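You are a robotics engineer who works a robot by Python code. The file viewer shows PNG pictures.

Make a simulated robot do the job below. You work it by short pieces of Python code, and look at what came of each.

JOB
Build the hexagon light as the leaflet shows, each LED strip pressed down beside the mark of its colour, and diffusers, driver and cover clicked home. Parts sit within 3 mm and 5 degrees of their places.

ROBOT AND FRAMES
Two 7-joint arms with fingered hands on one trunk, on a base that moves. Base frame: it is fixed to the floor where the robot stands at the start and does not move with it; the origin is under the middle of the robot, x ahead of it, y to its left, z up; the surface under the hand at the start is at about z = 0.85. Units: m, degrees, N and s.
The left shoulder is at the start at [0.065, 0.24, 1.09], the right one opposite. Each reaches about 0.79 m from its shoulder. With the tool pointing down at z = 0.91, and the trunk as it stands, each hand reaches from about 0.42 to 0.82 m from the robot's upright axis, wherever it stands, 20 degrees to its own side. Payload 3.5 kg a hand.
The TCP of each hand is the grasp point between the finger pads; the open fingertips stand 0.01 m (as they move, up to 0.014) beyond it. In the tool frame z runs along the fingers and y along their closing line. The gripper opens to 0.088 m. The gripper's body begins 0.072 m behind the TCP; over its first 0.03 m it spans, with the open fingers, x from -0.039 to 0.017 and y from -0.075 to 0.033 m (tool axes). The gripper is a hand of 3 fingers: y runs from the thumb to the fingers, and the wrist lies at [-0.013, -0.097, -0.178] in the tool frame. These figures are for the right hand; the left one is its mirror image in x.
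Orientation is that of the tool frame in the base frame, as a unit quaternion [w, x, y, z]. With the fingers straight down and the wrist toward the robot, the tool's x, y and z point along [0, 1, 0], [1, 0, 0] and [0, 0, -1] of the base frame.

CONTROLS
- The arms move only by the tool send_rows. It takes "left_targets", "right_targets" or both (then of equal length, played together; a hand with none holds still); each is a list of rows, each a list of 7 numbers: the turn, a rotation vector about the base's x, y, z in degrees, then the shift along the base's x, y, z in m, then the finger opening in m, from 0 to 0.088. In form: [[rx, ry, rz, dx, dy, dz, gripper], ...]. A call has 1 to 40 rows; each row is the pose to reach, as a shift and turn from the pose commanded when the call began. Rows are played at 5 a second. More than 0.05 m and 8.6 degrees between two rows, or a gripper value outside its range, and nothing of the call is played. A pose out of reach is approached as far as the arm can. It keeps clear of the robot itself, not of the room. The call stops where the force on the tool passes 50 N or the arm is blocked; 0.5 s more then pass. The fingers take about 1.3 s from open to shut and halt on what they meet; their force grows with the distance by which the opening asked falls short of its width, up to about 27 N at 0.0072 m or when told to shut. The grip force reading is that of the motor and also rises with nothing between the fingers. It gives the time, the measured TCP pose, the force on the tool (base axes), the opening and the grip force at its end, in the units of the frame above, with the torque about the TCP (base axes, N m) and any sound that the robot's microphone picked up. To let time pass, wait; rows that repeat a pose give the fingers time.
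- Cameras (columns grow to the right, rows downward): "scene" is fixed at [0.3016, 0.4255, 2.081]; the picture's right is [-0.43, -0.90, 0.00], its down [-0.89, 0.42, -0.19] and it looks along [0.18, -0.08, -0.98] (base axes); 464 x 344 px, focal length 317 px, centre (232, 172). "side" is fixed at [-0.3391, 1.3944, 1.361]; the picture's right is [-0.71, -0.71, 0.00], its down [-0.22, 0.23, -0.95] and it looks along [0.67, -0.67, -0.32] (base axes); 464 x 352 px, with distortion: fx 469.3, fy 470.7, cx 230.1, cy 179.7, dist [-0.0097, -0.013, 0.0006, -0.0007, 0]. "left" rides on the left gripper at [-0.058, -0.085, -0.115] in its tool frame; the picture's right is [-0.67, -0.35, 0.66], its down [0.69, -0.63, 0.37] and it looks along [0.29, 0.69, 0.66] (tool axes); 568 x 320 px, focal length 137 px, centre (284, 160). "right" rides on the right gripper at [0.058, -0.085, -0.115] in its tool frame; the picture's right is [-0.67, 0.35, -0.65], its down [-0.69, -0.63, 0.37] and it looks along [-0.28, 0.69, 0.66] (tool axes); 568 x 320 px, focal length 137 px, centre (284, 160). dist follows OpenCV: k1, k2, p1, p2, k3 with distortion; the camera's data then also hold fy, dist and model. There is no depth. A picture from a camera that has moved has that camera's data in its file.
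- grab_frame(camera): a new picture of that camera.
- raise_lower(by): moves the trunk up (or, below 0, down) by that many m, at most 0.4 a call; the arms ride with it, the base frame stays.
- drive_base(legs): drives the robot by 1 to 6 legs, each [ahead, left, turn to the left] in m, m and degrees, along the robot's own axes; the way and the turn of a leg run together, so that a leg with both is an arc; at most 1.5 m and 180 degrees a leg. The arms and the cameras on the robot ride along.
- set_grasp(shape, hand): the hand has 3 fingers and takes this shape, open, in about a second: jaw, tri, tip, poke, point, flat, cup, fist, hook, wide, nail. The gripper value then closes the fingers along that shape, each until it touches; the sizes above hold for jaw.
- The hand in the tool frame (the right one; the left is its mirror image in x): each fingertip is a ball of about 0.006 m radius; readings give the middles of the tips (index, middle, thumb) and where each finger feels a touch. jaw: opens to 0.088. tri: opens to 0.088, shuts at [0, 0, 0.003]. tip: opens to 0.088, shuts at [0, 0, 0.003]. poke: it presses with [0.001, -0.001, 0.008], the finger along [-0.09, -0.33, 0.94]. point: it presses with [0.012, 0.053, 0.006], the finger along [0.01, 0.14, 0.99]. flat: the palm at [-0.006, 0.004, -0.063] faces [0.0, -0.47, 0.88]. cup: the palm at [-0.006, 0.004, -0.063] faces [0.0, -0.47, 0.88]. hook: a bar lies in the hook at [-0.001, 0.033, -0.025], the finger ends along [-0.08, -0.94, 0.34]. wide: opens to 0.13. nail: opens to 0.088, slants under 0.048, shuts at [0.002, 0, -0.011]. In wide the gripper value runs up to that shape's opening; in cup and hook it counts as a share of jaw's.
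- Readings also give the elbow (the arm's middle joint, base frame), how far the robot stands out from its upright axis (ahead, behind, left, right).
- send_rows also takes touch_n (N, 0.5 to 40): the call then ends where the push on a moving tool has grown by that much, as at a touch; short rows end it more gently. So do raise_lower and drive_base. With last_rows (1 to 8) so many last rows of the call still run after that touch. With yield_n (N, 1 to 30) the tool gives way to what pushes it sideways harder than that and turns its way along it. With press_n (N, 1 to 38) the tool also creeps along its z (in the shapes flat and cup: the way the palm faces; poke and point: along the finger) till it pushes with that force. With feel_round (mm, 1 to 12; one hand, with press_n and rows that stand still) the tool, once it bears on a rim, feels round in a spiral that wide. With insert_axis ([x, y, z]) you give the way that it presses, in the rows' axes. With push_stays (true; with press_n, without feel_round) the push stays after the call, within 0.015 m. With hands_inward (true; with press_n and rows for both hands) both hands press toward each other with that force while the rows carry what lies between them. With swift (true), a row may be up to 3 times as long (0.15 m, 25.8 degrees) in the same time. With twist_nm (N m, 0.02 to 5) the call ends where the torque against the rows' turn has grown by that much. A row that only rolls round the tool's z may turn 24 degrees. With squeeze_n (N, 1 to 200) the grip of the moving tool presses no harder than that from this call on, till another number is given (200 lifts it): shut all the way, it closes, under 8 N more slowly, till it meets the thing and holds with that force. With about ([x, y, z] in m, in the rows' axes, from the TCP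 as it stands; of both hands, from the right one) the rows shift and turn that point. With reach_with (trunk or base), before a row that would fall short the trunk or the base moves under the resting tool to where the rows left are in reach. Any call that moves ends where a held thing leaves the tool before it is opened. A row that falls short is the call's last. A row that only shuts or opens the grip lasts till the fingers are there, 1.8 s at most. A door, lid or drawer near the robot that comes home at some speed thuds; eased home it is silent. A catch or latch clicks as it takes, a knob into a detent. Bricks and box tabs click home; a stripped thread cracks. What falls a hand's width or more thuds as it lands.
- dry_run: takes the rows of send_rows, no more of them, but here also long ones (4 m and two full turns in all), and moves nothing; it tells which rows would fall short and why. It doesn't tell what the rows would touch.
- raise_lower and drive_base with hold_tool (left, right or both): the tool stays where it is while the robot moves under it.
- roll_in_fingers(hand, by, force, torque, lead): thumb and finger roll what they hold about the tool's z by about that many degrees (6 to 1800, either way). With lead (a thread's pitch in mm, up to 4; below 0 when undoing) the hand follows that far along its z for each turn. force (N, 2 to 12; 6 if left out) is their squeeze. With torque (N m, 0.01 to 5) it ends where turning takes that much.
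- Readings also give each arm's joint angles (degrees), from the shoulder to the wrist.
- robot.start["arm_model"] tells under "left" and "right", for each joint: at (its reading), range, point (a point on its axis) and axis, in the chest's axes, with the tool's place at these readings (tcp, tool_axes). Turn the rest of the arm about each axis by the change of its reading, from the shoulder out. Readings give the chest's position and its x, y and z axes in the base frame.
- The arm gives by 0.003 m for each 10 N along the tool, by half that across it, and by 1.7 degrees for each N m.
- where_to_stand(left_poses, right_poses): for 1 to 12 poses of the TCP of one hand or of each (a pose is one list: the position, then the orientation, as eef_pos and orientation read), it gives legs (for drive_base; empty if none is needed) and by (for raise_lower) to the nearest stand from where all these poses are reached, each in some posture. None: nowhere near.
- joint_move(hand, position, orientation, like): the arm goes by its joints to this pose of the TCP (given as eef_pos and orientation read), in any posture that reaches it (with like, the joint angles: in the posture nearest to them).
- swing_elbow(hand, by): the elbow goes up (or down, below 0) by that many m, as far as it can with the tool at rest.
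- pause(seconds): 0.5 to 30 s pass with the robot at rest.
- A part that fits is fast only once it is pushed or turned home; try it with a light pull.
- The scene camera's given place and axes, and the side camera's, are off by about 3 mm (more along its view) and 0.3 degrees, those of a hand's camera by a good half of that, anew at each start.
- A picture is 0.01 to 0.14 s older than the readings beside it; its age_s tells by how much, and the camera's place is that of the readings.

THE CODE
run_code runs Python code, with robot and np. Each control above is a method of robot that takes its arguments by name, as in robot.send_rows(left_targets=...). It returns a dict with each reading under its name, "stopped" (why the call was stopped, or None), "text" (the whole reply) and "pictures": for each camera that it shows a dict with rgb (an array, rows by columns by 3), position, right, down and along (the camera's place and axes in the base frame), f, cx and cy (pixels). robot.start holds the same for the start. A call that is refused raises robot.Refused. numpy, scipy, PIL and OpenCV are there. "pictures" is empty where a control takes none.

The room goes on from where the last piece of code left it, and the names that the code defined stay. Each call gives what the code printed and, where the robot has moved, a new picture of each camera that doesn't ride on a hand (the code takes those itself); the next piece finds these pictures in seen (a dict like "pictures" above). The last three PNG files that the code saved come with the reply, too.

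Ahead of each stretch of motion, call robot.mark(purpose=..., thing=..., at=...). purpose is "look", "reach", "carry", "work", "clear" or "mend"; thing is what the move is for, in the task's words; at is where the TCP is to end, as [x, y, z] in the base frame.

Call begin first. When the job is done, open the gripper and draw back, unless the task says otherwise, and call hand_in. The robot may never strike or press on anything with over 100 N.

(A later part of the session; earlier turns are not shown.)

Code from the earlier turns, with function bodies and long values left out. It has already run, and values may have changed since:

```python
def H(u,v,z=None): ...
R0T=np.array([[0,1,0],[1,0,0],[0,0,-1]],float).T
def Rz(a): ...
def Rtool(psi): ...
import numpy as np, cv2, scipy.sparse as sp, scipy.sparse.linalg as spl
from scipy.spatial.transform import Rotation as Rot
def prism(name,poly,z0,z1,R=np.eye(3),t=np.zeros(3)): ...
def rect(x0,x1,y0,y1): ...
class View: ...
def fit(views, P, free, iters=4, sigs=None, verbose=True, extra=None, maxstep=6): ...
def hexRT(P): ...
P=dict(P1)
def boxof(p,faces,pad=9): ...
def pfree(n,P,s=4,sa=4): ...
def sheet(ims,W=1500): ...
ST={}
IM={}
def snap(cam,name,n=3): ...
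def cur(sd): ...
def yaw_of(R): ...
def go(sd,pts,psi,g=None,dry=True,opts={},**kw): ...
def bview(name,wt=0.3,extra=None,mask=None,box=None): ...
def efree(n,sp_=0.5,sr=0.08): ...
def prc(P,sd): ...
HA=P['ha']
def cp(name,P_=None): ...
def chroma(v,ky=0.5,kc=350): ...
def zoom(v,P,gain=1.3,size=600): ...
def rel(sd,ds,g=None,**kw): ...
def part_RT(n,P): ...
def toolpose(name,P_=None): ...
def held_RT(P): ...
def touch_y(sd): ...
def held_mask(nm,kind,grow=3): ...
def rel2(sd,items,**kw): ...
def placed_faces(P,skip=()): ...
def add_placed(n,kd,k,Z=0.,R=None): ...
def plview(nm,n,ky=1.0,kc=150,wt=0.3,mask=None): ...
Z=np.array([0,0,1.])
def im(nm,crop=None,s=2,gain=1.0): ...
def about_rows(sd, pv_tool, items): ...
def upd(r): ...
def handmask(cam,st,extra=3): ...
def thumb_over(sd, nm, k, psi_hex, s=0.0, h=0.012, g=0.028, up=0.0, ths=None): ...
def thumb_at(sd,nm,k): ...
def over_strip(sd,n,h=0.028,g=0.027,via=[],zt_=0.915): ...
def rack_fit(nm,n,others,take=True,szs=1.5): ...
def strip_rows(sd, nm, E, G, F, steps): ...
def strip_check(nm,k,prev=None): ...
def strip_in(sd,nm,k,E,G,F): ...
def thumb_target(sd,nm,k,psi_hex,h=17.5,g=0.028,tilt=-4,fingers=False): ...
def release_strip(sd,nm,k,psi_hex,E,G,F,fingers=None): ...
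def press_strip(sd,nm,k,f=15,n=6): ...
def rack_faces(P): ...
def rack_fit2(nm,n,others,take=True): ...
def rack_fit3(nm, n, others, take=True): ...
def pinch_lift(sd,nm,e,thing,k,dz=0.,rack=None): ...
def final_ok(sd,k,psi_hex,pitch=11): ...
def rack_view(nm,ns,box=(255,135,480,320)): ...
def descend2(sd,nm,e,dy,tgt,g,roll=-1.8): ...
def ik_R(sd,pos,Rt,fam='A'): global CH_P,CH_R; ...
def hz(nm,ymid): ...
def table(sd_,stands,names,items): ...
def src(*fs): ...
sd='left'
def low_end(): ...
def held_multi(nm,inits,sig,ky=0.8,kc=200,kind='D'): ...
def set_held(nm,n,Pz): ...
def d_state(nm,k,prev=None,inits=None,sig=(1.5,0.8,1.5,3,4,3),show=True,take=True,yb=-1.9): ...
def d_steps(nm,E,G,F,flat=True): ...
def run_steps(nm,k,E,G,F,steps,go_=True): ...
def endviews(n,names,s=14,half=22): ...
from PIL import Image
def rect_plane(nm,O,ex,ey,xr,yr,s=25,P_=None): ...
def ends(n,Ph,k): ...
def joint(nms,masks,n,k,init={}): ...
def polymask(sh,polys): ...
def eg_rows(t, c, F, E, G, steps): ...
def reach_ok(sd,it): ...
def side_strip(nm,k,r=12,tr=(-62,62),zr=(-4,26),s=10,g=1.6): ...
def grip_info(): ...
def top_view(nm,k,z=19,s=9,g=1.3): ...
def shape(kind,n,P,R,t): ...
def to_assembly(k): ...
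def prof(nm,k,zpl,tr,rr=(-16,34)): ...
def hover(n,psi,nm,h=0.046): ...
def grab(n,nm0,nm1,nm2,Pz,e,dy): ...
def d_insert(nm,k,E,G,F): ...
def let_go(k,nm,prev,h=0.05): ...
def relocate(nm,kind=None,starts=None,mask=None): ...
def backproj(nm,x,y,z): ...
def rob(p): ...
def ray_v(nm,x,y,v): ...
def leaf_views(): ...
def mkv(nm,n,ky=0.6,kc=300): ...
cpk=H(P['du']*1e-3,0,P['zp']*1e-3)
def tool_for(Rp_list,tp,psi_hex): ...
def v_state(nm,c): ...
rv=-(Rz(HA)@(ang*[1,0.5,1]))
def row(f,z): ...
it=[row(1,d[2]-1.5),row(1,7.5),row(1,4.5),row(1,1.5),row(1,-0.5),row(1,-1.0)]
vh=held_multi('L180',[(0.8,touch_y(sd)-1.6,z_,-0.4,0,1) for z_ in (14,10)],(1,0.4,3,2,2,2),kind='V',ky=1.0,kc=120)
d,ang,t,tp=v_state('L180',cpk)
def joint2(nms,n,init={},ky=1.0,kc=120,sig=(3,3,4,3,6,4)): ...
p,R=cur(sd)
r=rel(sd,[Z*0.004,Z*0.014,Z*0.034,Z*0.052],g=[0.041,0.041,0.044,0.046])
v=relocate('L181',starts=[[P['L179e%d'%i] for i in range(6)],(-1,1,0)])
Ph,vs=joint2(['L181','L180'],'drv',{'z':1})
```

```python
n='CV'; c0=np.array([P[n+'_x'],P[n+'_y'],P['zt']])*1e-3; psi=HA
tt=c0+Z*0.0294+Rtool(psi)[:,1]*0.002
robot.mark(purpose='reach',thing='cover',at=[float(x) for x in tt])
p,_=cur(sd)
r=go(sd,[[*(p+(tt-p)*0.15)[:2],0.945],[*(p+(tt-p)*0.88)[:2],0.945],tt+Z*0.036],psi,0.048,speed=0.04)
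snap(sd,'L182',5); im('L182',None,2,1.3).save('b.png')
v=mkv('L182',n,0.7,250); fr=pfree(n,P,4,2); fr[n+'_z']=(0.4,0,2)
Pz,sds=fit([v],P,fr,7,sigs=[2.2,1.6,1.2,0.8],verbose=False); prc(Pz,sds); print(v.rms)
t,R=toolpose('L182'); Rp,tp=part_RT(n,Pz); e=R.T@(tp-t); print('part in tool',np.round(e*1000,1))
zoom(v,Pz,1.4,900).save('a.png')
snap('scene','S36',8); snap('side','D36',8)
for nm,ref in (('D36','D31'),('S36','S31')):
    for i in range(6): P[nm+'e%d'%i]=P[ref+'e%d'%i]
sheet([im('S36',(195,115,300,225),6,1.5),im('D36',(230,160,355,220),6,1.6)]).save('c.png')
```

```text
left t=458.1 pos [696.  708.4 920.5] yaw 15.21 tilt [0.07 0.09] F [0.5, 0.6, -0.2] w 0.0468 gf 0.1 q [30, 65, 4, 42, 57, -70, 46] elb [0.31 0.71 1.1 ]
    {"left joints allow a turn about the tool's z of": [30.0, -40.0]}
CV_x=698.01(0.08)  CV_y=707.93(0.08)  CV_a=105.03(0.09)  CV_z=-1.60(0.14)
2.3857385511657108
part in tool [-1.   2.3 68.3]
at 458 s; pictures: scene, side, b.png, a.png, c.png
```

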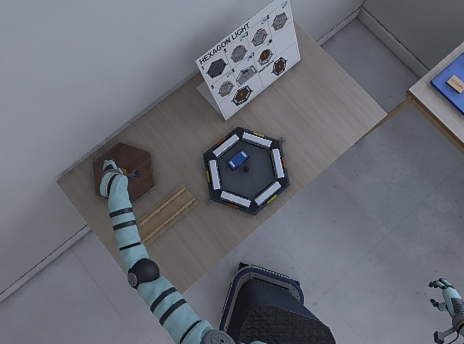

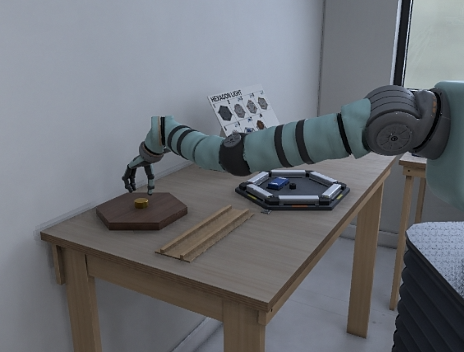

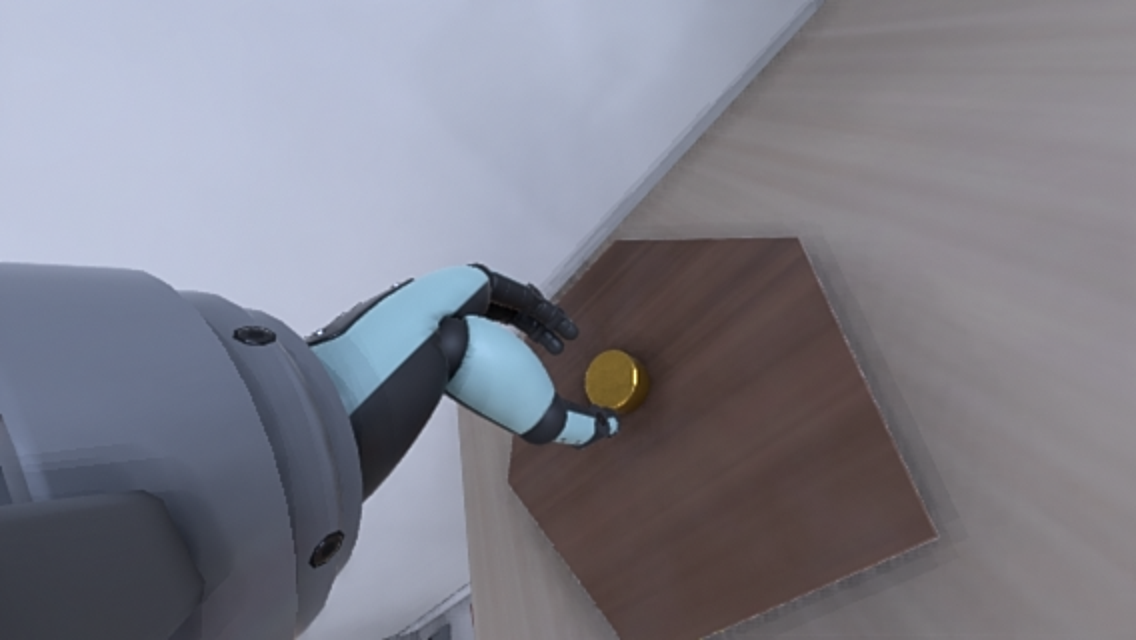

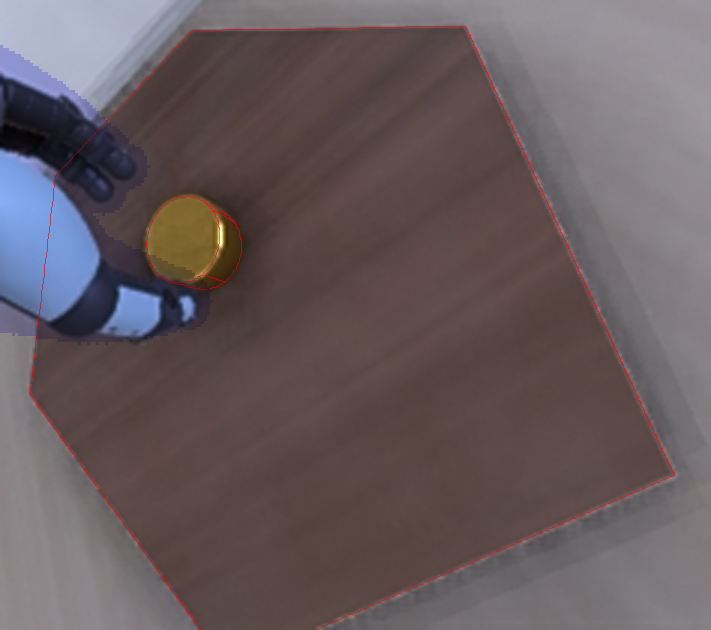

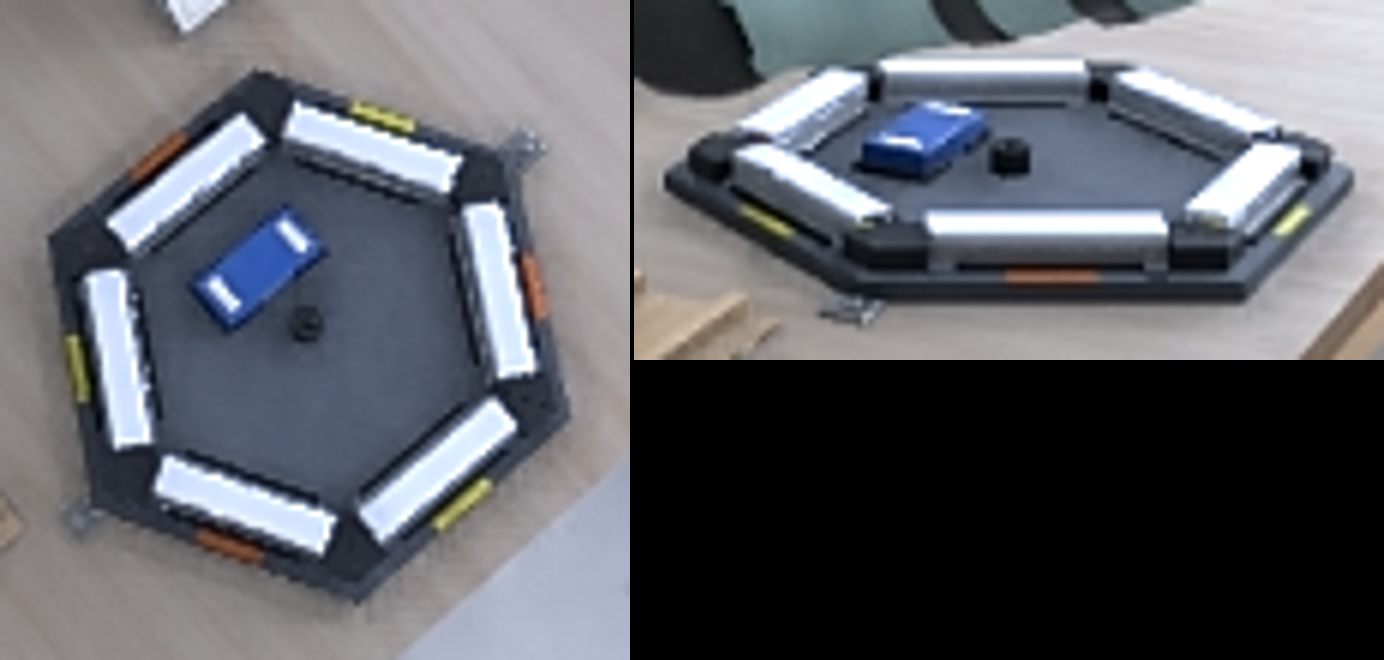

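```python
vsd=[plview(nm,'drv',ky=1.0,kc=120) for nm in ('D36','S36','L181')]
for v_ in vsd[:2]: v_.cs=2
fr={'drv_'+k_:(st,0,s) for k_,s,st in zip('xyzarp',(3,3,4,3,6,4),(0.4,0.4,0.4,0.5,1.5,0.6))}
Ph,sds=fit(vsd,P,fr,7,sigs=[1.6,1.2,0.8],verbose=False);prc(Ph,sds)
Ph,sds=fit(vsd[:2],P,fr,7,sigs=[1.6,1.2,0.8],verbose=False);prc(Ph,sds)
P['drv_z']=1.5
dy=(Pz['CV_a']-90-yaw_of(R)+30)%60-30; print('dy',dy)
r=descend2(sd,'L182',e,dy,(0.6,-1.8,29.0),0.044,roll=-0.5); grip_info()
P.update({k_:Pz[k_] for k_ in Pz if k_.startswith('CV_')})
def cv_measure(nm):
    v=mkv(nm,'CV',0.7,250); fr=pfree('CV',P,3,2); fr['CV_z']=(0.4,P['CV_z'],2)
    Pz,sds=fit([v],P,fr,6,sigs=[1.6,1.2,0.8],verbose=False); prc(Pz,sds)
    t,R=toolpose(nm); Rp,tp=part_RT('CV',Pz); e=R.T@(tp-t); print('part in tool',np.round(e*1000,1),'rms %.1f'%v.rms)
    zoom(v,Pz,1.4,1000).save('a.png'); return Pz,e
snap(sd,'L183',4); Pz,e=cv_measure('L183'); im('L183',None,2,1.3).save('b.png')
```

```text
drv_x=0.23(0.32)  drv_y=-0.89(0.29)  drv_z=2.30(0.41)  drv_a=0.04(0.41)  drv_r=-1.34(1.03)  drv_p=1.44(0.67)
drv_x=0.26(0.75)  drv_y=-0.73(0.52)  drv_z=2.03(0.64)  drv_a=-0.17(0.96)  drv_r=-1.80(2.45)  drv_p=1.30(1.01)
dy -0.16835506964181945
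left t=459.6 pos [700.7 708.2 884.2] yaw 14.63 tilt [-0.03 -0.41] F [1.0, 1.1, 1.8] w 0.0436 gf 0.0 q [33, 62, 2, 34, 54, -61, 40] elb [0.32 0.69 1.09]
    {'left_mean force': [0.12, 0.11, 1.49], 'left_touch': [None, [0.0087, 0.0283, 0.0101], [-0.0031, -0.0317, 0.01]], 'right_mean force': [-0.01, 0.02, 0.1], "left joints allow a turn about the tool's z of": [20.0, -30.0]}
tips [[-5.0, 27.8, 2.7], [8.7, 27.2, 3.6], [-0.2, -28.5, 2.9]] touch [None, [0.0087, 0.0283, 0.0101], [-0.0031, -0.0317, 0.01]]
CV_x=698.23(0.11)  CV_y=708.40(0.07)  CV_a=105.02(0.08)  CV_z=-0.58(0.13)
part in tool [ 1.3 -1.6 29.9] rms 2.5
at 460 s; pictures: scene, side, a.png, b.png
```

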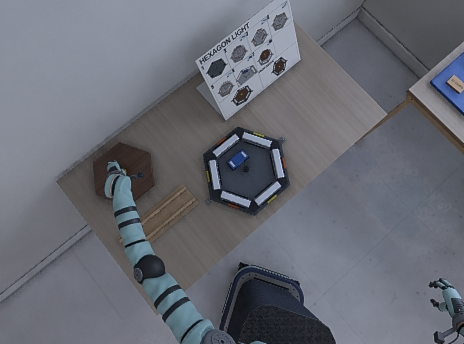

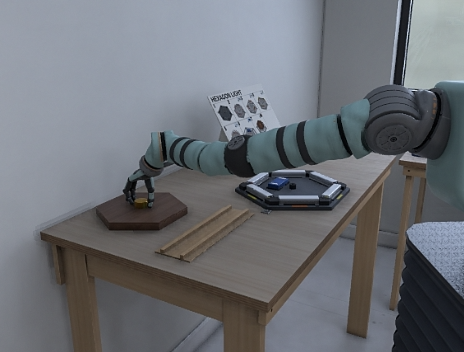

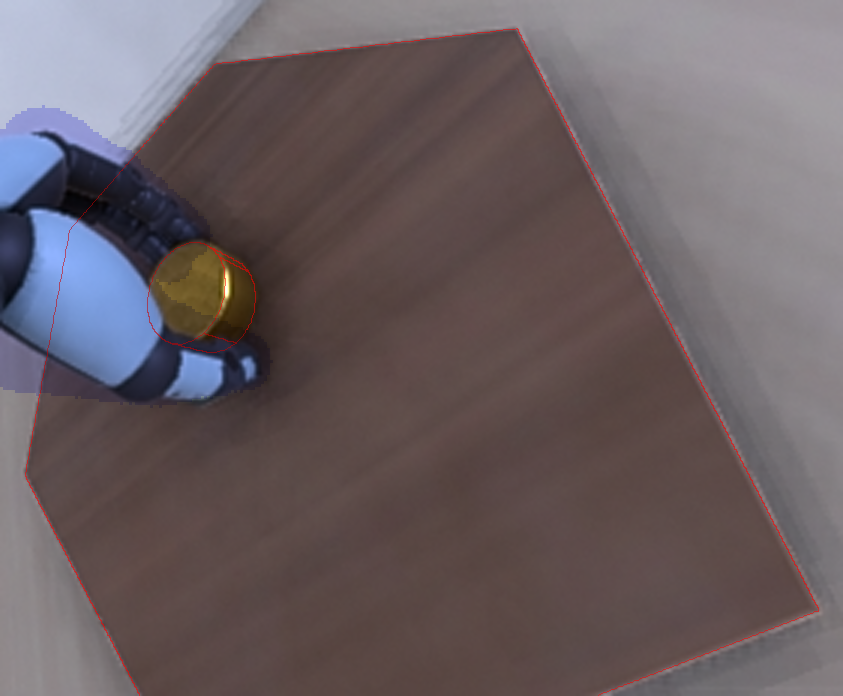

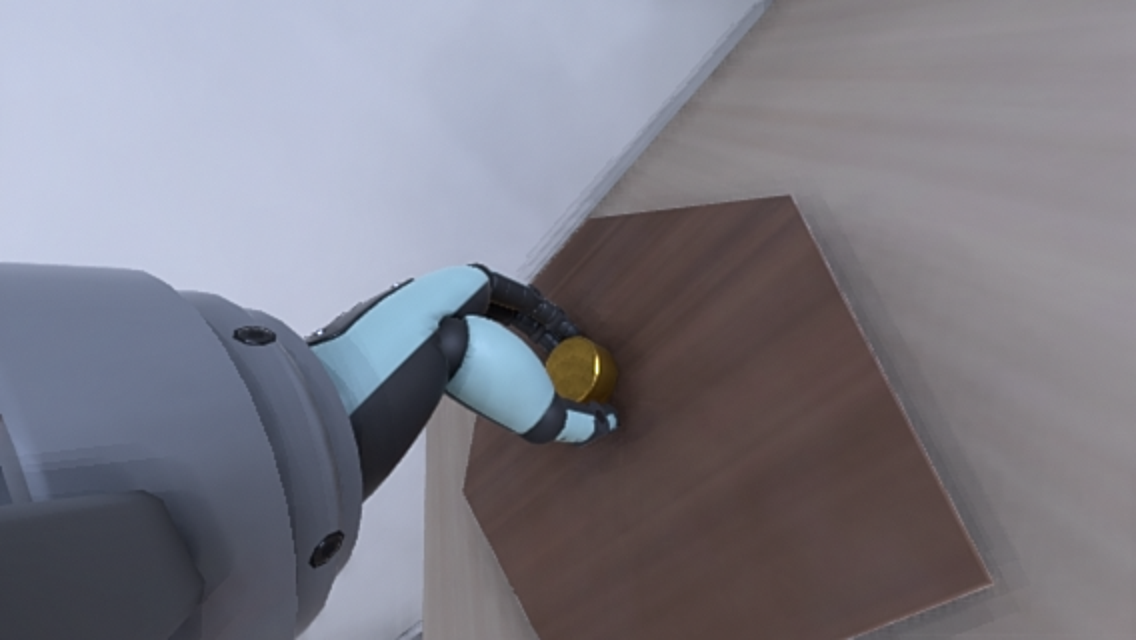

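```python
def padviews():
    out=[]
    for nm in IM:
        if nm[0] in 'LR' and nm[1:].isdigit() and nm+'e0' in P and not (nm[0]=='L' and int(nm[1:])>175):
            q=cp(nm)
            for v_ in (0.027,-0.027):
                X=H(0.0496,v_,P['zp']*1e-3); d=X-q['position']; z=d@q['along']
                if z<0.03: continue
                x=q['cx']+q['f']*(d@q['right'])/z; y=q['cy']+q['f']*(d@q['down'])/z
                d2=d+Z*0.001; z2=d2@q['along']; x2=q['cx']+q['f']*(d2@q['right'])/z2; y2=q['cy']+q['f']*(d2@q['down'])/z2
                if 15<x<553 and 15<y<305 and not handmask(IM[nm]['cam'],IM[nm]['st'],4)[int(y),int(x)]: out.append((np.hypot(x2-x,y2-y),nm,int(x),int(y)))
    return sorted(out,reverse=True)
pvs=padviews(); print([(round(a,2),b,x,y) for a,b,x,y in pvs[:10]])
W=Image.new('RGB',(1380,920))
for i,(s_,nm,x,y) in enumerate(pvs[:6]): W.paste(im(nm,(max(0,x-28),max(0,y-28),min(568,x+28),min(320,y+28)),8,1.8),((i%3)*460,(i//3)*460))
W.save('a.png')
```

```text
[(np.float64(0.8), 'L112', 324, 283), (np.float64(0.77), 'L99', 318, 274), (np.float64(0.76), 'L98', 330, 272), (np.float64(0.76), 'L113', 318, 277), (np.float64(0.7), 'L50', 307, 283), (np.float64(0.68), 'L154', 314, 284), (np.float64(0.67), 'R12', 257, 276), (np.float64(0.67), 'R11', 257, 275), (np.float64(0.66), 'L166', 318, 280), (np.float64(0.65), 'L98', 380, 235)]
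at 460 s; pictures: a.png
```

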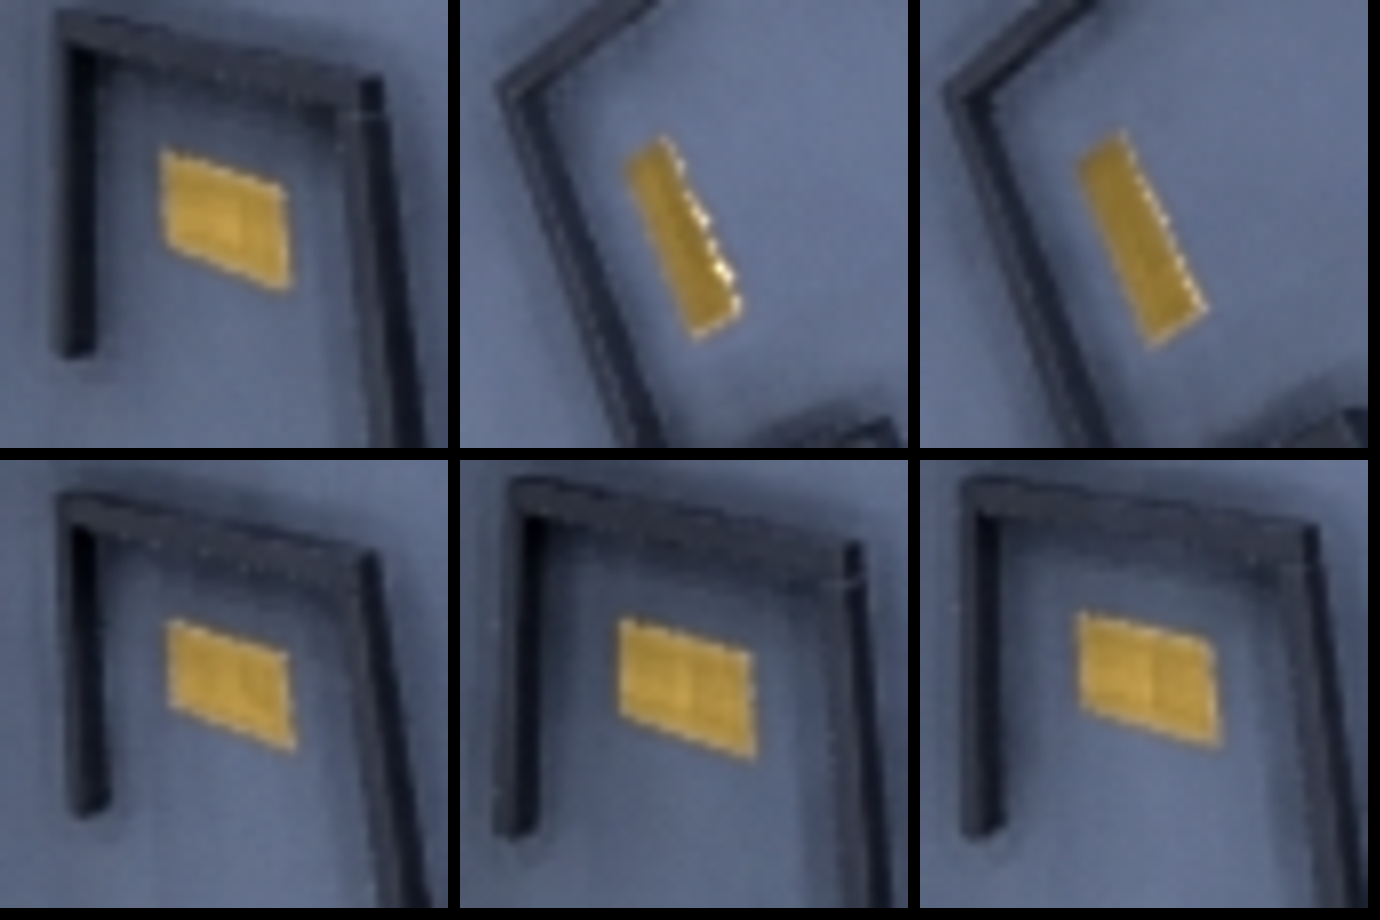

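```python
def padf(P):
    R,t=hexRT(P); F=[]
    for s in (1,-1): F+=prism('pad.%d'%s,np.array(rect(P['pu']-P['pw'],P['pu']+P['pw'],s*(P['pvc']-P['pl']),s*(P['pvc']+P['pl'])))*1e-3,0,P['ph']*1e-3,R,t)
    return F
P.update(pu=49.6,pw=9.,pvc=26.,pl=4.,ph=1.)
nms=['L112','L99','L98','L113','L50','L154','R12','L166','L165','L167','L153','L155','L175','L129','L87']
nms=[nm for nm in nms if nm+'e0' in P]; vs=[]
for nm in nms:
    p_=IM[nm]; cam='L' if p_['cam']=='left' else 'R'; b=boxof(p_,padf(P),8)
    v=View(p_,cam,padf,b,handmask(p_['cam'],p_['st'],3),name=nm,wt=0.3,tile=30); v.uses=lambda k_:k_ in('pu','pw','pvc','pl','ph'); vs.append(chroma(v,0.7,200))
fr={'pu':(0.4,49.6,2),'pw':(0.4,9,3),'pvc':(0.4,26,3),'pl':(0.4,4,2),'ph':(0.4,1,2)}
Pq,sds=fit(vs,P,fr,8,sigs=[2.2,1.6,1.2,0.8],verbose=False); prc(Pq,sds)
sheet([zoom(v,Pq,1.5,330) for v in vs[:12]]).save('a.png')
```

```text
pu=49.54(0.04)  pw=7.79(0.04)  pvc=27.76(0.04)  pl=3.86(0.05)  ph=1.23(0.11)
at 460 s; pictures: a.png
```

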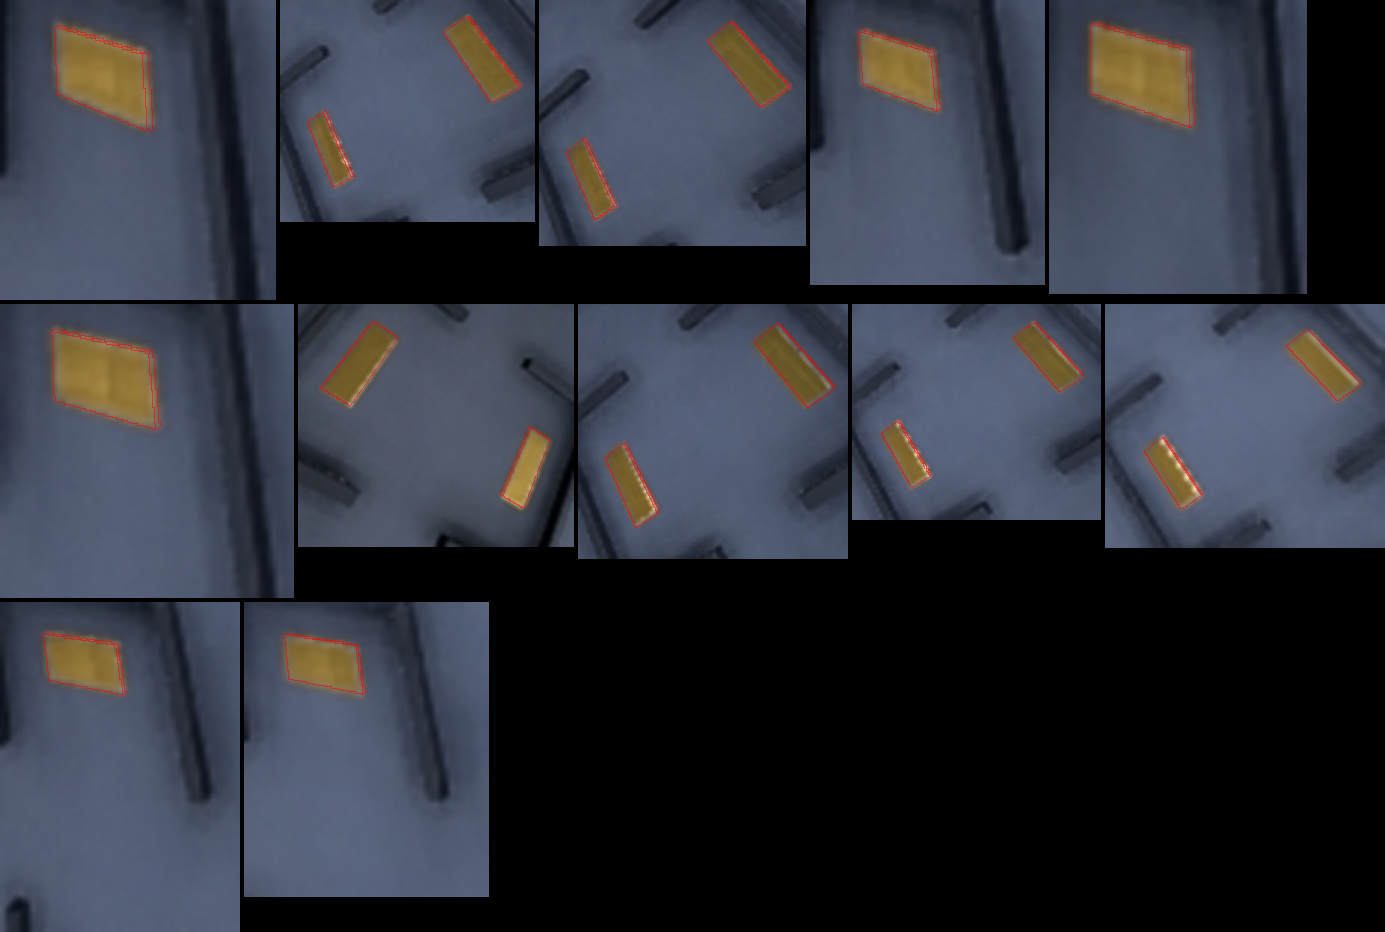

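```python
r=rel(sd,[Z*0]*2,g=0.0,squeeze_n=8); grip_info()
snap(sd,'L184',4); Pz,e=cv_measure('L184')
def set_held_cv(nm,Pz):
    t,R=toolpose(nm); Rp,tp=part_RT('CV',Pz); Rh=R.T@Rp; M=Rz(-90)@R0T@Rh
    a0=np.degrees(np.arctan2(M[1,0],M[0,0])); M=M@Rz(-60*round(a0/60))
    r_,p_,a_=Rot.from_matrix(M).as_euler('xyz',degrees=True); e=R.T@(tp-t)*1000
    P.update(h_x=e[0],h_y=e[1],h_z=e[2],h_a=a_,h_r=r_,h_p=p_); print({k_:round(P['h_'+k_],2) for k_ in 'xyzarp'})
set_held_cv('L184',Pz)
def hcv(nm,sig=(2,2,4,3,3,3)):
    return held_multi(nm,[tuple(P['h_'+k_] for k_ in 'xyzarp')],sig,kind='K',ky=0.7,kc=250)
vh=hcv('L184')
```

```text
left t=460.7 pos [700.5 708.1 884.2] yaw 14.70 tilt [-0.12 -0.34] F [0.0, 0.0, 1.3] w 0.0328 gf 8.0 q [33, 62, 2, 34, 54, -61, 40] elb [0.32 0.69 1.09]
    {'left_mean force': [0.29, 0.28, 1.81], 'left_touch': [[-0.0042, 0.0181, 0.0028], [0.0068, 0.0185, 0.0042], [-0.0004, -0.0217, 0.0055]], 'right_mean force': [0.13, -0.11, 0.14], "left joints allow a turn about the tool's z of": [20.0, -30.0]}
tips [[-5.4, 21.8, 2.9], [10.2, 21.9, 3.6], [-0.2, -23.7, 2.7]] touch [[-0.0042, 0.0181, 0.0028], [0.0068, 0.0185, 0.0042], [-0.0004, -0.0217, 0.0055]]
CV_x=698.13(0.11)  CV_y=708.35(0.08)  CV_a=105.02(0.08)  CV_z=-0.76(0.13)
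part in tool [ 1.4 -1.4 30.1] rms 2.4
{'x': np.float64(1.36), 'y': np.float64(-1.36), 'z': np.float64(30.13), 'a': np.float64(0.37), 'r': np.float64(0.31), 'p': np.float64(-0.1)}
L184 h_x=1.52 h_y=-1.54 h_z=30.15 h_a=0.49 h_r=-0.12 h_p=0.02 rms 2.4
at 461 s; pictures: scene, side, a.png
```

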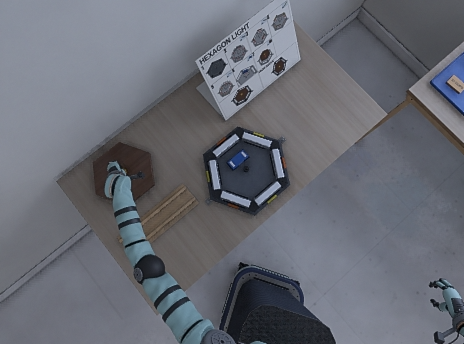

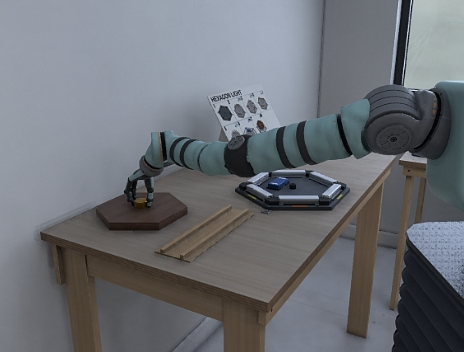

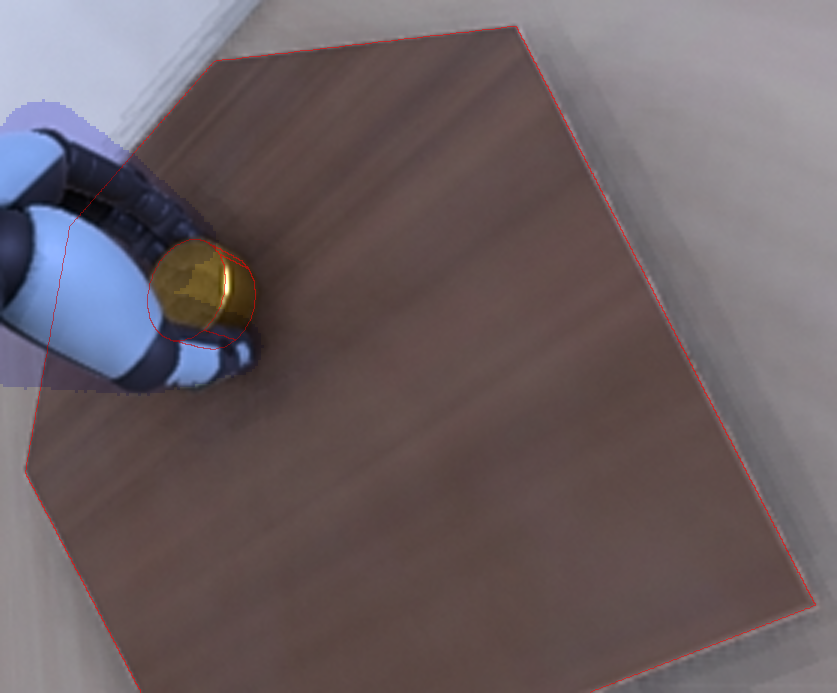

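```python
cc=H(0,0,P['zp']*1e-3)
robot.mark(purpose='carry',thing='cover',at=[float(x) for x in cc+Z*0.032])
r=rel(sd,[Z*0.003,Z*0.010,Z*0.020]); grip_info(); print(ST['left_torque'])
snap(sd,'L185',1); vh=hcv('L185'); zoom(vh,P,1.4,1000).save('a.png'); print(ST['time_s'])
```

```text
left t=461.7 pos [700.3 708.  902.7] yaw 14.70 tilt [-0.12 -0.34] F [-0.7, -0.2, -2.2] w 0.0305 gf 8.4 q [32, 64, 4, 38, 55, -65, 43] elb [0.31 0.7  1.1 ]
    {'left_touch': [[-0.0053, 0.0163, 0.0042], [0.0071, 0.0166, 0.0031], [0.0005, -0.0187, 0.0033]], "left joints allow a turn about the tool's z of": [20.0, -30.0]}
tips [[-5.5, 21.4, 4.3], [10.3, 21.0, 3.0], [0.5, -23.4, 3.5]] touch [[-0.0053, 0.0163, 0.0042], [0.0071, 0.0166, 0.0031], [0.0005, -0.0187, 0.0033]]
[0.0, -0.02, 0.01]
L185 h_x=1.01 h_y=-2.04 h_z=30.92 h_a=-0.31 h_r=1.02 h_p=0.52 rms 2.2
461.7
at 462 s; pictures: scene, side, a.png
```

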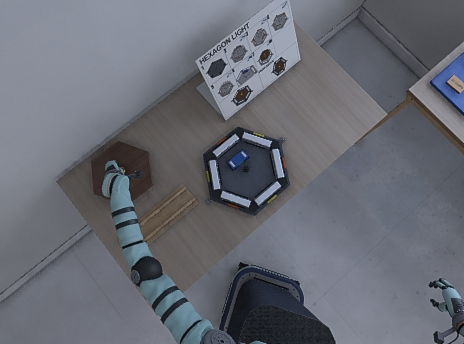

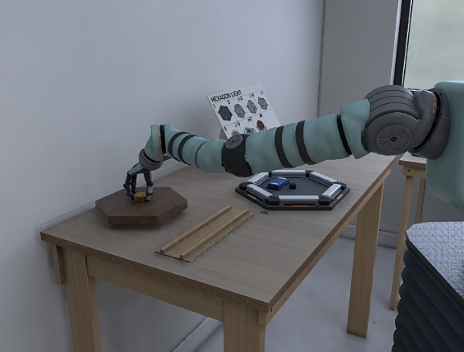

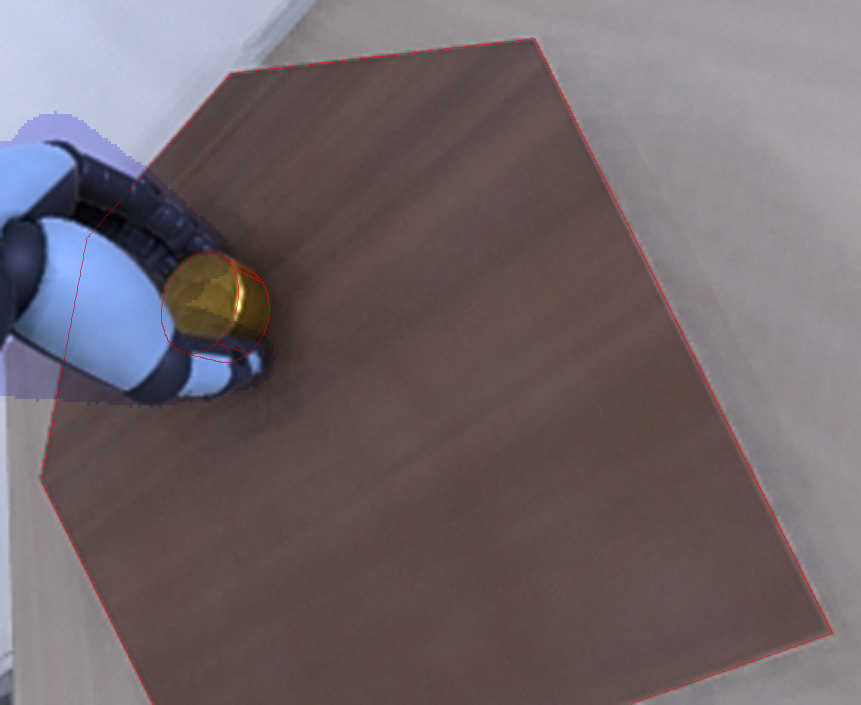

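```python
off=np.mean([np.array(IM[nm]['st']['left_eef_pos'])-toolpose(nm)[0] for nm in ('L179','L180','L181')],0); print(np.round(off*1000,1))
Rk=[Rz(HA+90+60*i) for i in range(6)]
tt,Rt=tool_for(Rk,cc+Z*0.0300,0); tt=tt+off; print(np.round(tt*1000,1),yaw_of(Rt))
p,_=cur(sd)
r=go(sd,[[*(p+(tt-p)*0.2)[:2],0.932],[*(p+(tt-p)*0.9)[:2],0.932],tt],Rt,speed=0.042,round_=0.04)
grip_info(); print(ST['left_torque'])
snap(sd,'L186',2)
vh=held_multi('L186',[(P['h_x'],P['h_y'],P['h_z']+dz_,P['h_a'],P['h_r'],P['h_p']) for dz_ in (0,3)],(2,2,4,3,3,3),kind='K',ky=0.7,kc=250)
v=relocate('L186','K',starts=[[P['L181e%d'%i] for i in range(6)],(0,0,0),(-2,2.5,0)])
def k_state(nm):
    t,R=toolpose(nm); Rh,th=held_RT(P); Rp=R@Rh; tp=t+R@th; M=Rz(HA+90).T@Rp
    a0=np.degrees(np.arctan2(M[1,0],M[0,0])); M=Rz(90)@M@Rz(-60*round(a0/60))@Rz(90).T
    ang=np.degrees(Rot.from_matrix(M).as_rotvec()); d=Rz(HA).T@(tp-cc)*1000
    print('cover (u,v,z)',np.round(d,1),'turn about u,v,z',np.round(ang,2)); return d,ang,t,tp
d,ang,t,tp=k_state('L186')
zoom(vh,P,1.4,900).save('a.png'); zoom(v,P,1.6,1300).save('b.png'); im('L186',None,2,1.3).save('c.png')
```

```text
[ 1.7 -2.1 -1.4]
[510.5 264.9 925. ] 15.334894665160348
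left t=465.7 pos [510.1 265.7 924.7] yaw 15.36 tilt [ 0.5  -0.67] F [-0.1, -0.4, -3.7] w 0.0303 gf 8.4 q [51, 26, -16, 72, 43, -124, 114] elb [0.28 0.5  1.03]
    {'left_touch': [[-0.0051, 0.0173, 0.0041], [0.007, 0.0168, 0.0022], [-0.0003, -0.0189, 0.0026]], "left joints allow a turn about the tool's z of": [140.0, -50.0]}
tips [[-5.5, 21.4, 4.3], [10.3, 21.0, 3.0], [0.5, -23.4, 3.5]] touch [[-0.0051, 0.0173, 0.0041], [0.007, 0.0168, 0.0022], [-0.0003, -0.0189, 0.0026]]
[0.04, 0.0, -0.01]
L186 h_x=0.35 h_y=-2.11 h_z=31.56 h_a=-1.34 h_r=0.83 h_p=1.80 rms 5.1
[np.float64(-1.8204761170894292), np.float64(1.497341288495413), np.float64(-0.4954005803342812), np.float64(-0.1340905649894271), np.float64(0.07338178126256203), np.float64(0.05385938193644674)] [-2.36  0.16 -0.83  0.1   0.14  0.11] rms 5.27
(0, 0, 0) [-1.94 -0.16 -1.04 -0.11  0.26 -0.03] rms 4.68
(-2, 2.5, 0) [-3.1   0.34 -0.53  0.09  0.02  0.12] rms 4.59
cover (u,v,z) [ 0.8  1.1 29.8] turn about u,v,z [-1.18 -0.03 -1.16]
at 466 s; pictures: scene, side, a.png, b.png, c.png
```

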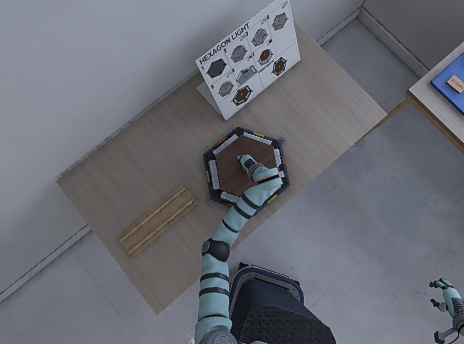

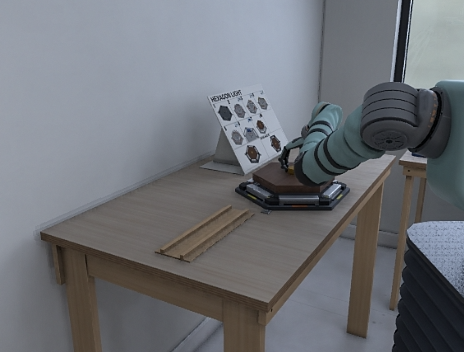

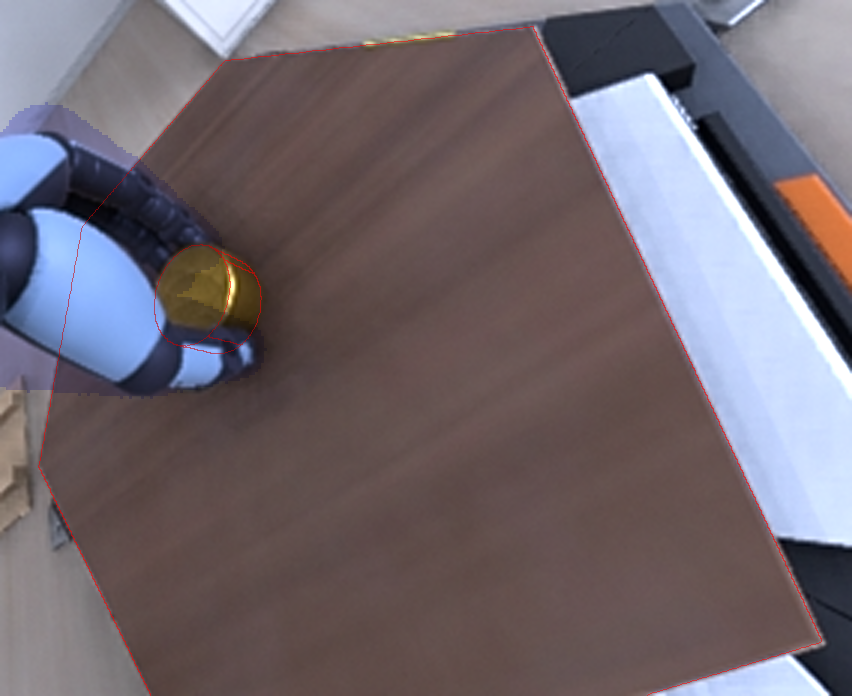

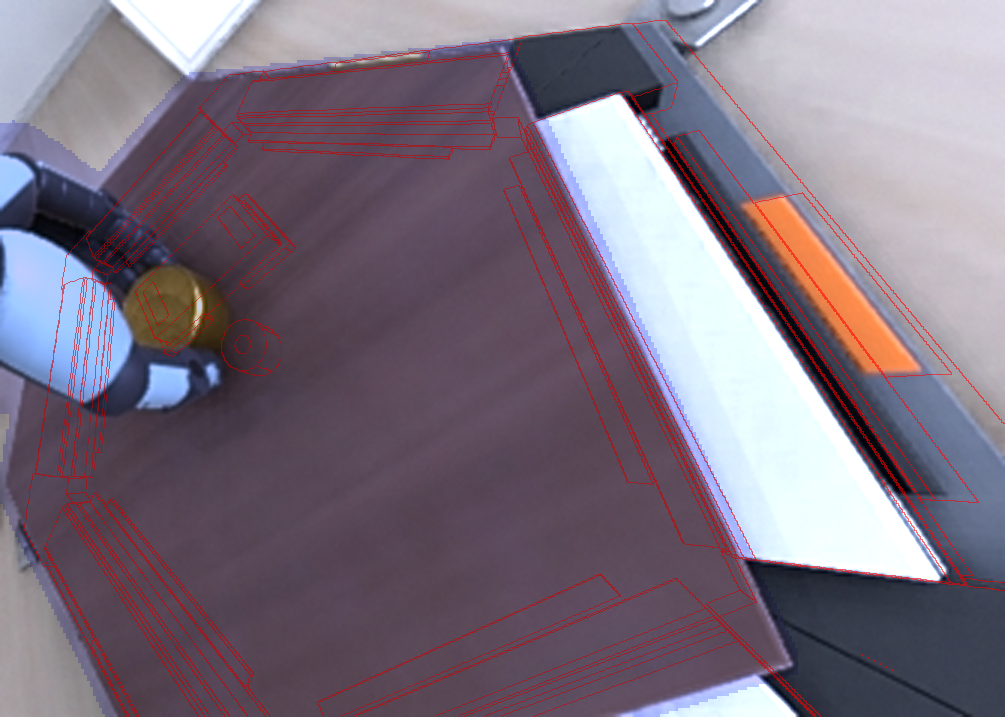

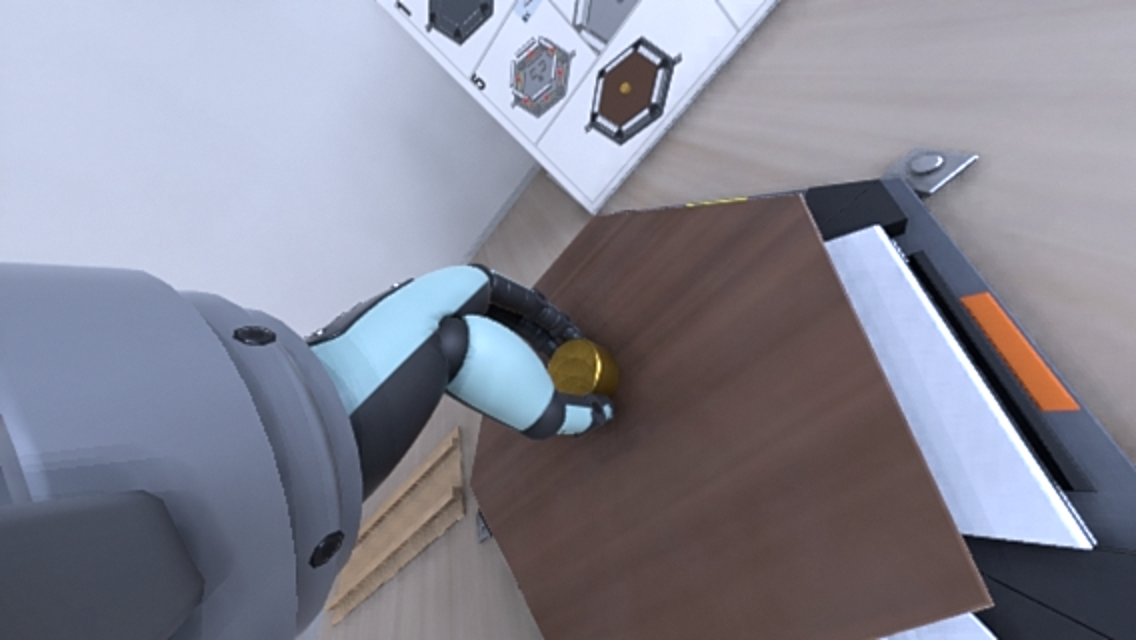

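```python
v=relocate('L186','K',starts=[(0,2,0),(0,4,0),(2,2,0),(-2,4,0),(0,2,2),(0,2,-2),(2,0,0),(0,0,2),(-2,2,2),(0,-2,0),(2,-2,0),(0,0,-3)])
zoom(v,P,1.6,1300).save('b.png'); d,ang,t,tp=k_state('L186')
```

```text
(0, 2, 0) [-1.68 -0.   -1.18 -0.05  0.16 -0.02] rms 4.74
(0, 4, 0) [-2.7   0.58 -0.51  0.09  0.02  0.05] rms 4.99
(2, 2, 0) [-1.88  0.2  -0.86 -0.05  0.32 -0.11] rms 4.74
(-2, 4, 0) [-6.05  1.85 -2.16  0.1  -0.04  0.02] rms 5.21
(0, 2, 2) [-3.06  0.61 -0.49  0.13 -0.06  0.09] rms 4.74
(0, 2, -2) [-2.01 -0.17 -0.9  -0.1   0.33 -0.02] rms 4.74
(2, 0, 0) [-1.78  0.15 -1.05 -0.04  0.28 -0.09] rms 4.95
(0, 0, 2) [-2.26  0.63 -0.89  0.02 -0.07 -0.08] rms 5.54
(-2, 2, 2) [-4.07  0.88  0.12  0.17 -0.06  0.12] rms 4.37
(0, -2, 0) [-2.01  0.03 -0.83 -0.08  0.36 -0.07] rms 4.80
(2, -2, 0) [ 0.59 -0.31 -1.32 -0.14  0.04 -0.13] rms 6.23
(0, 0, -3) [-0.53 -0.98 -2.23 -0.26  0.03  0.09] rms 5.71
cover (u,v,z) [ 1.6  2.3 30. ] turn about u,v,z [-1.16 -0.14 -1.19]
at 466 s; pictures: b.png
```

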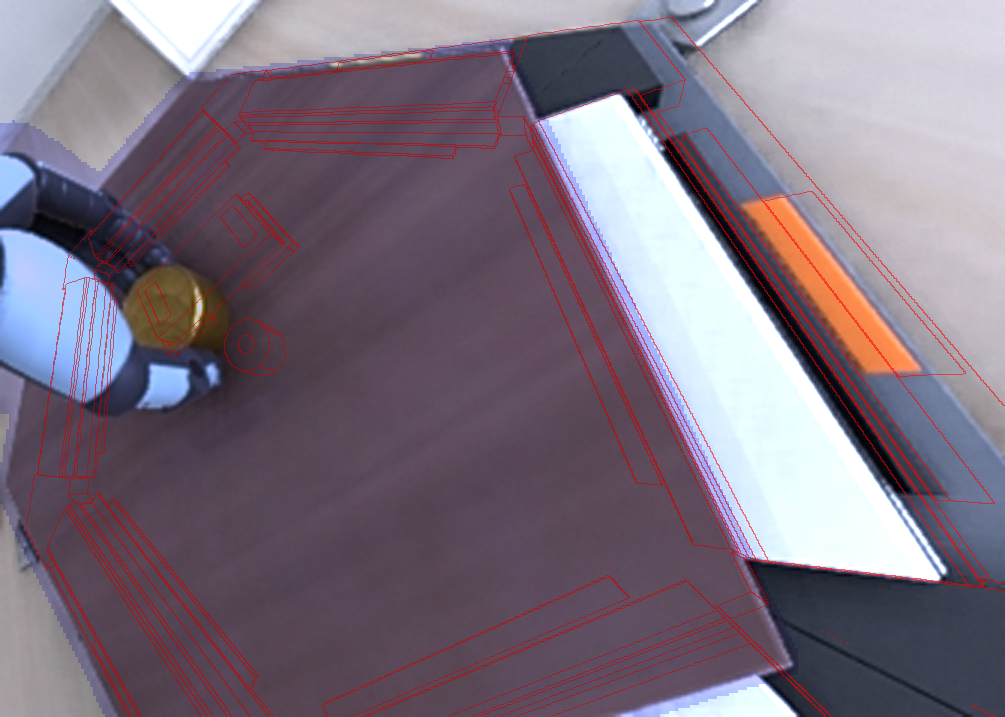

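```python
from scipy.optimize import least_squares
img=IM['L186']['rgb']; org=((img[...,0]-img[...,2])>60)&(np.arange(568)[None]>470)&(np.arange(320)[:,None]>130)
up=cv2.resize((img[...,0]-img[...,2]).astype(np.float32),None,fx=8,fy=8,interpolation=cv2.INTER_CUBIC)
m_=(up>0.5*np.median((img[...,0]-img[...,2])[org])).astype(np.uint8); m_[:, :470*8]=0; m_[:130*8]=0
cn=max(cv2.findContours(m_,cv2.RETR_EXTERNAL,cv2.CHAIN_APPROX_NONE)[0],key=len); qd=cv2.approxPolyDP(cn,25,True)[:,0]/8+1/16; print(qd)
Rk_=Rz(HA+240); mk=[cc+Rk_@np.array([P['mr']+a*P['mw'],b*P['ml'],0.1])*1e-3 for a in (-1,1) for b in (1,-1)]
def prj(nm,X,P_=None):
    q=cp(nm,P_); d=np.array(X)-q['position']; z=d@q['along']; return np.stack([q['cx']+q['f']*(d@q['right'])/z,q['cy']+q['f']*(d@q['down'])/z],1)
for i in range(6): P['L186e%d'%i]=0.
pr=prj('L186',mk); print(np.round(pr,1))
obs=np.array([qd[np.argmin(np.linalg.norm(qd-(x-(pr.mean(0)-qd.mean(0))),axis=1))] for x in pr]); print(obs)
def res(e_):
    Pt=dict(P); Pt.update({'L186e%d'%i:e_[i] for i in range(6)})
    return np.r_[(prj('L186',mk,Pt)-obs).ravel()/0.8,e_[:3]/2,e_[3:]/0.15]
s_=least_squares(res,np.zeros(6)); print(np.round(s_.x,2),np.round(s_.fun,1))
for i in range(6): P['L186e%d'%i]=s_.x[i]
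v=bview('L186',mask=held_mask('L186','K'),extra=placed_faces); zoom(v,P,1.6,1300).save('a.png'); k_state('L186')
Pb,sds=fit([v],P,efree('L186',2.0,0.15),4,sigs=[0.8],verbose=False); prc(Pb,sds); print(v.rms); zoom(v,Pb,1.6,1300).save('b.png')
```

```text
[[481.3125 149.5625]
 [520.5625 204.4375]
 [538.9375 204.0625]
 [495.0625 147.5625]]
[[481.8 149.2]
 [524.8 207.8]
 [497.7 146. ]
 [546.9 207. ]]
[[481.3125 149.5625]
 [520.5625 204.4375]
 [495.0625 147.5625]
 [538.9375 204.0625]]
[-4.32  0.22 -4.28 -0.07  0.   -0.05] [-2.2 -0.2 -0.8  1.1 -0.4 -1.5  2.2  0.4 -2.2  0.1 -2.1 -0.5  0.  -0.3]
cover (u,v,z) [-1.7  0.9 33. ] turn about u,v,z [-1.23  0.01 -0.94]

L186e [-1.94 -0.02 -1.13 -0.07  0.25 -0.04] +- [0.23 0.3  0.25 0.06 0.09 0.08]
5.140199512799836
at 466 s; pictures: a.png, b.png
```

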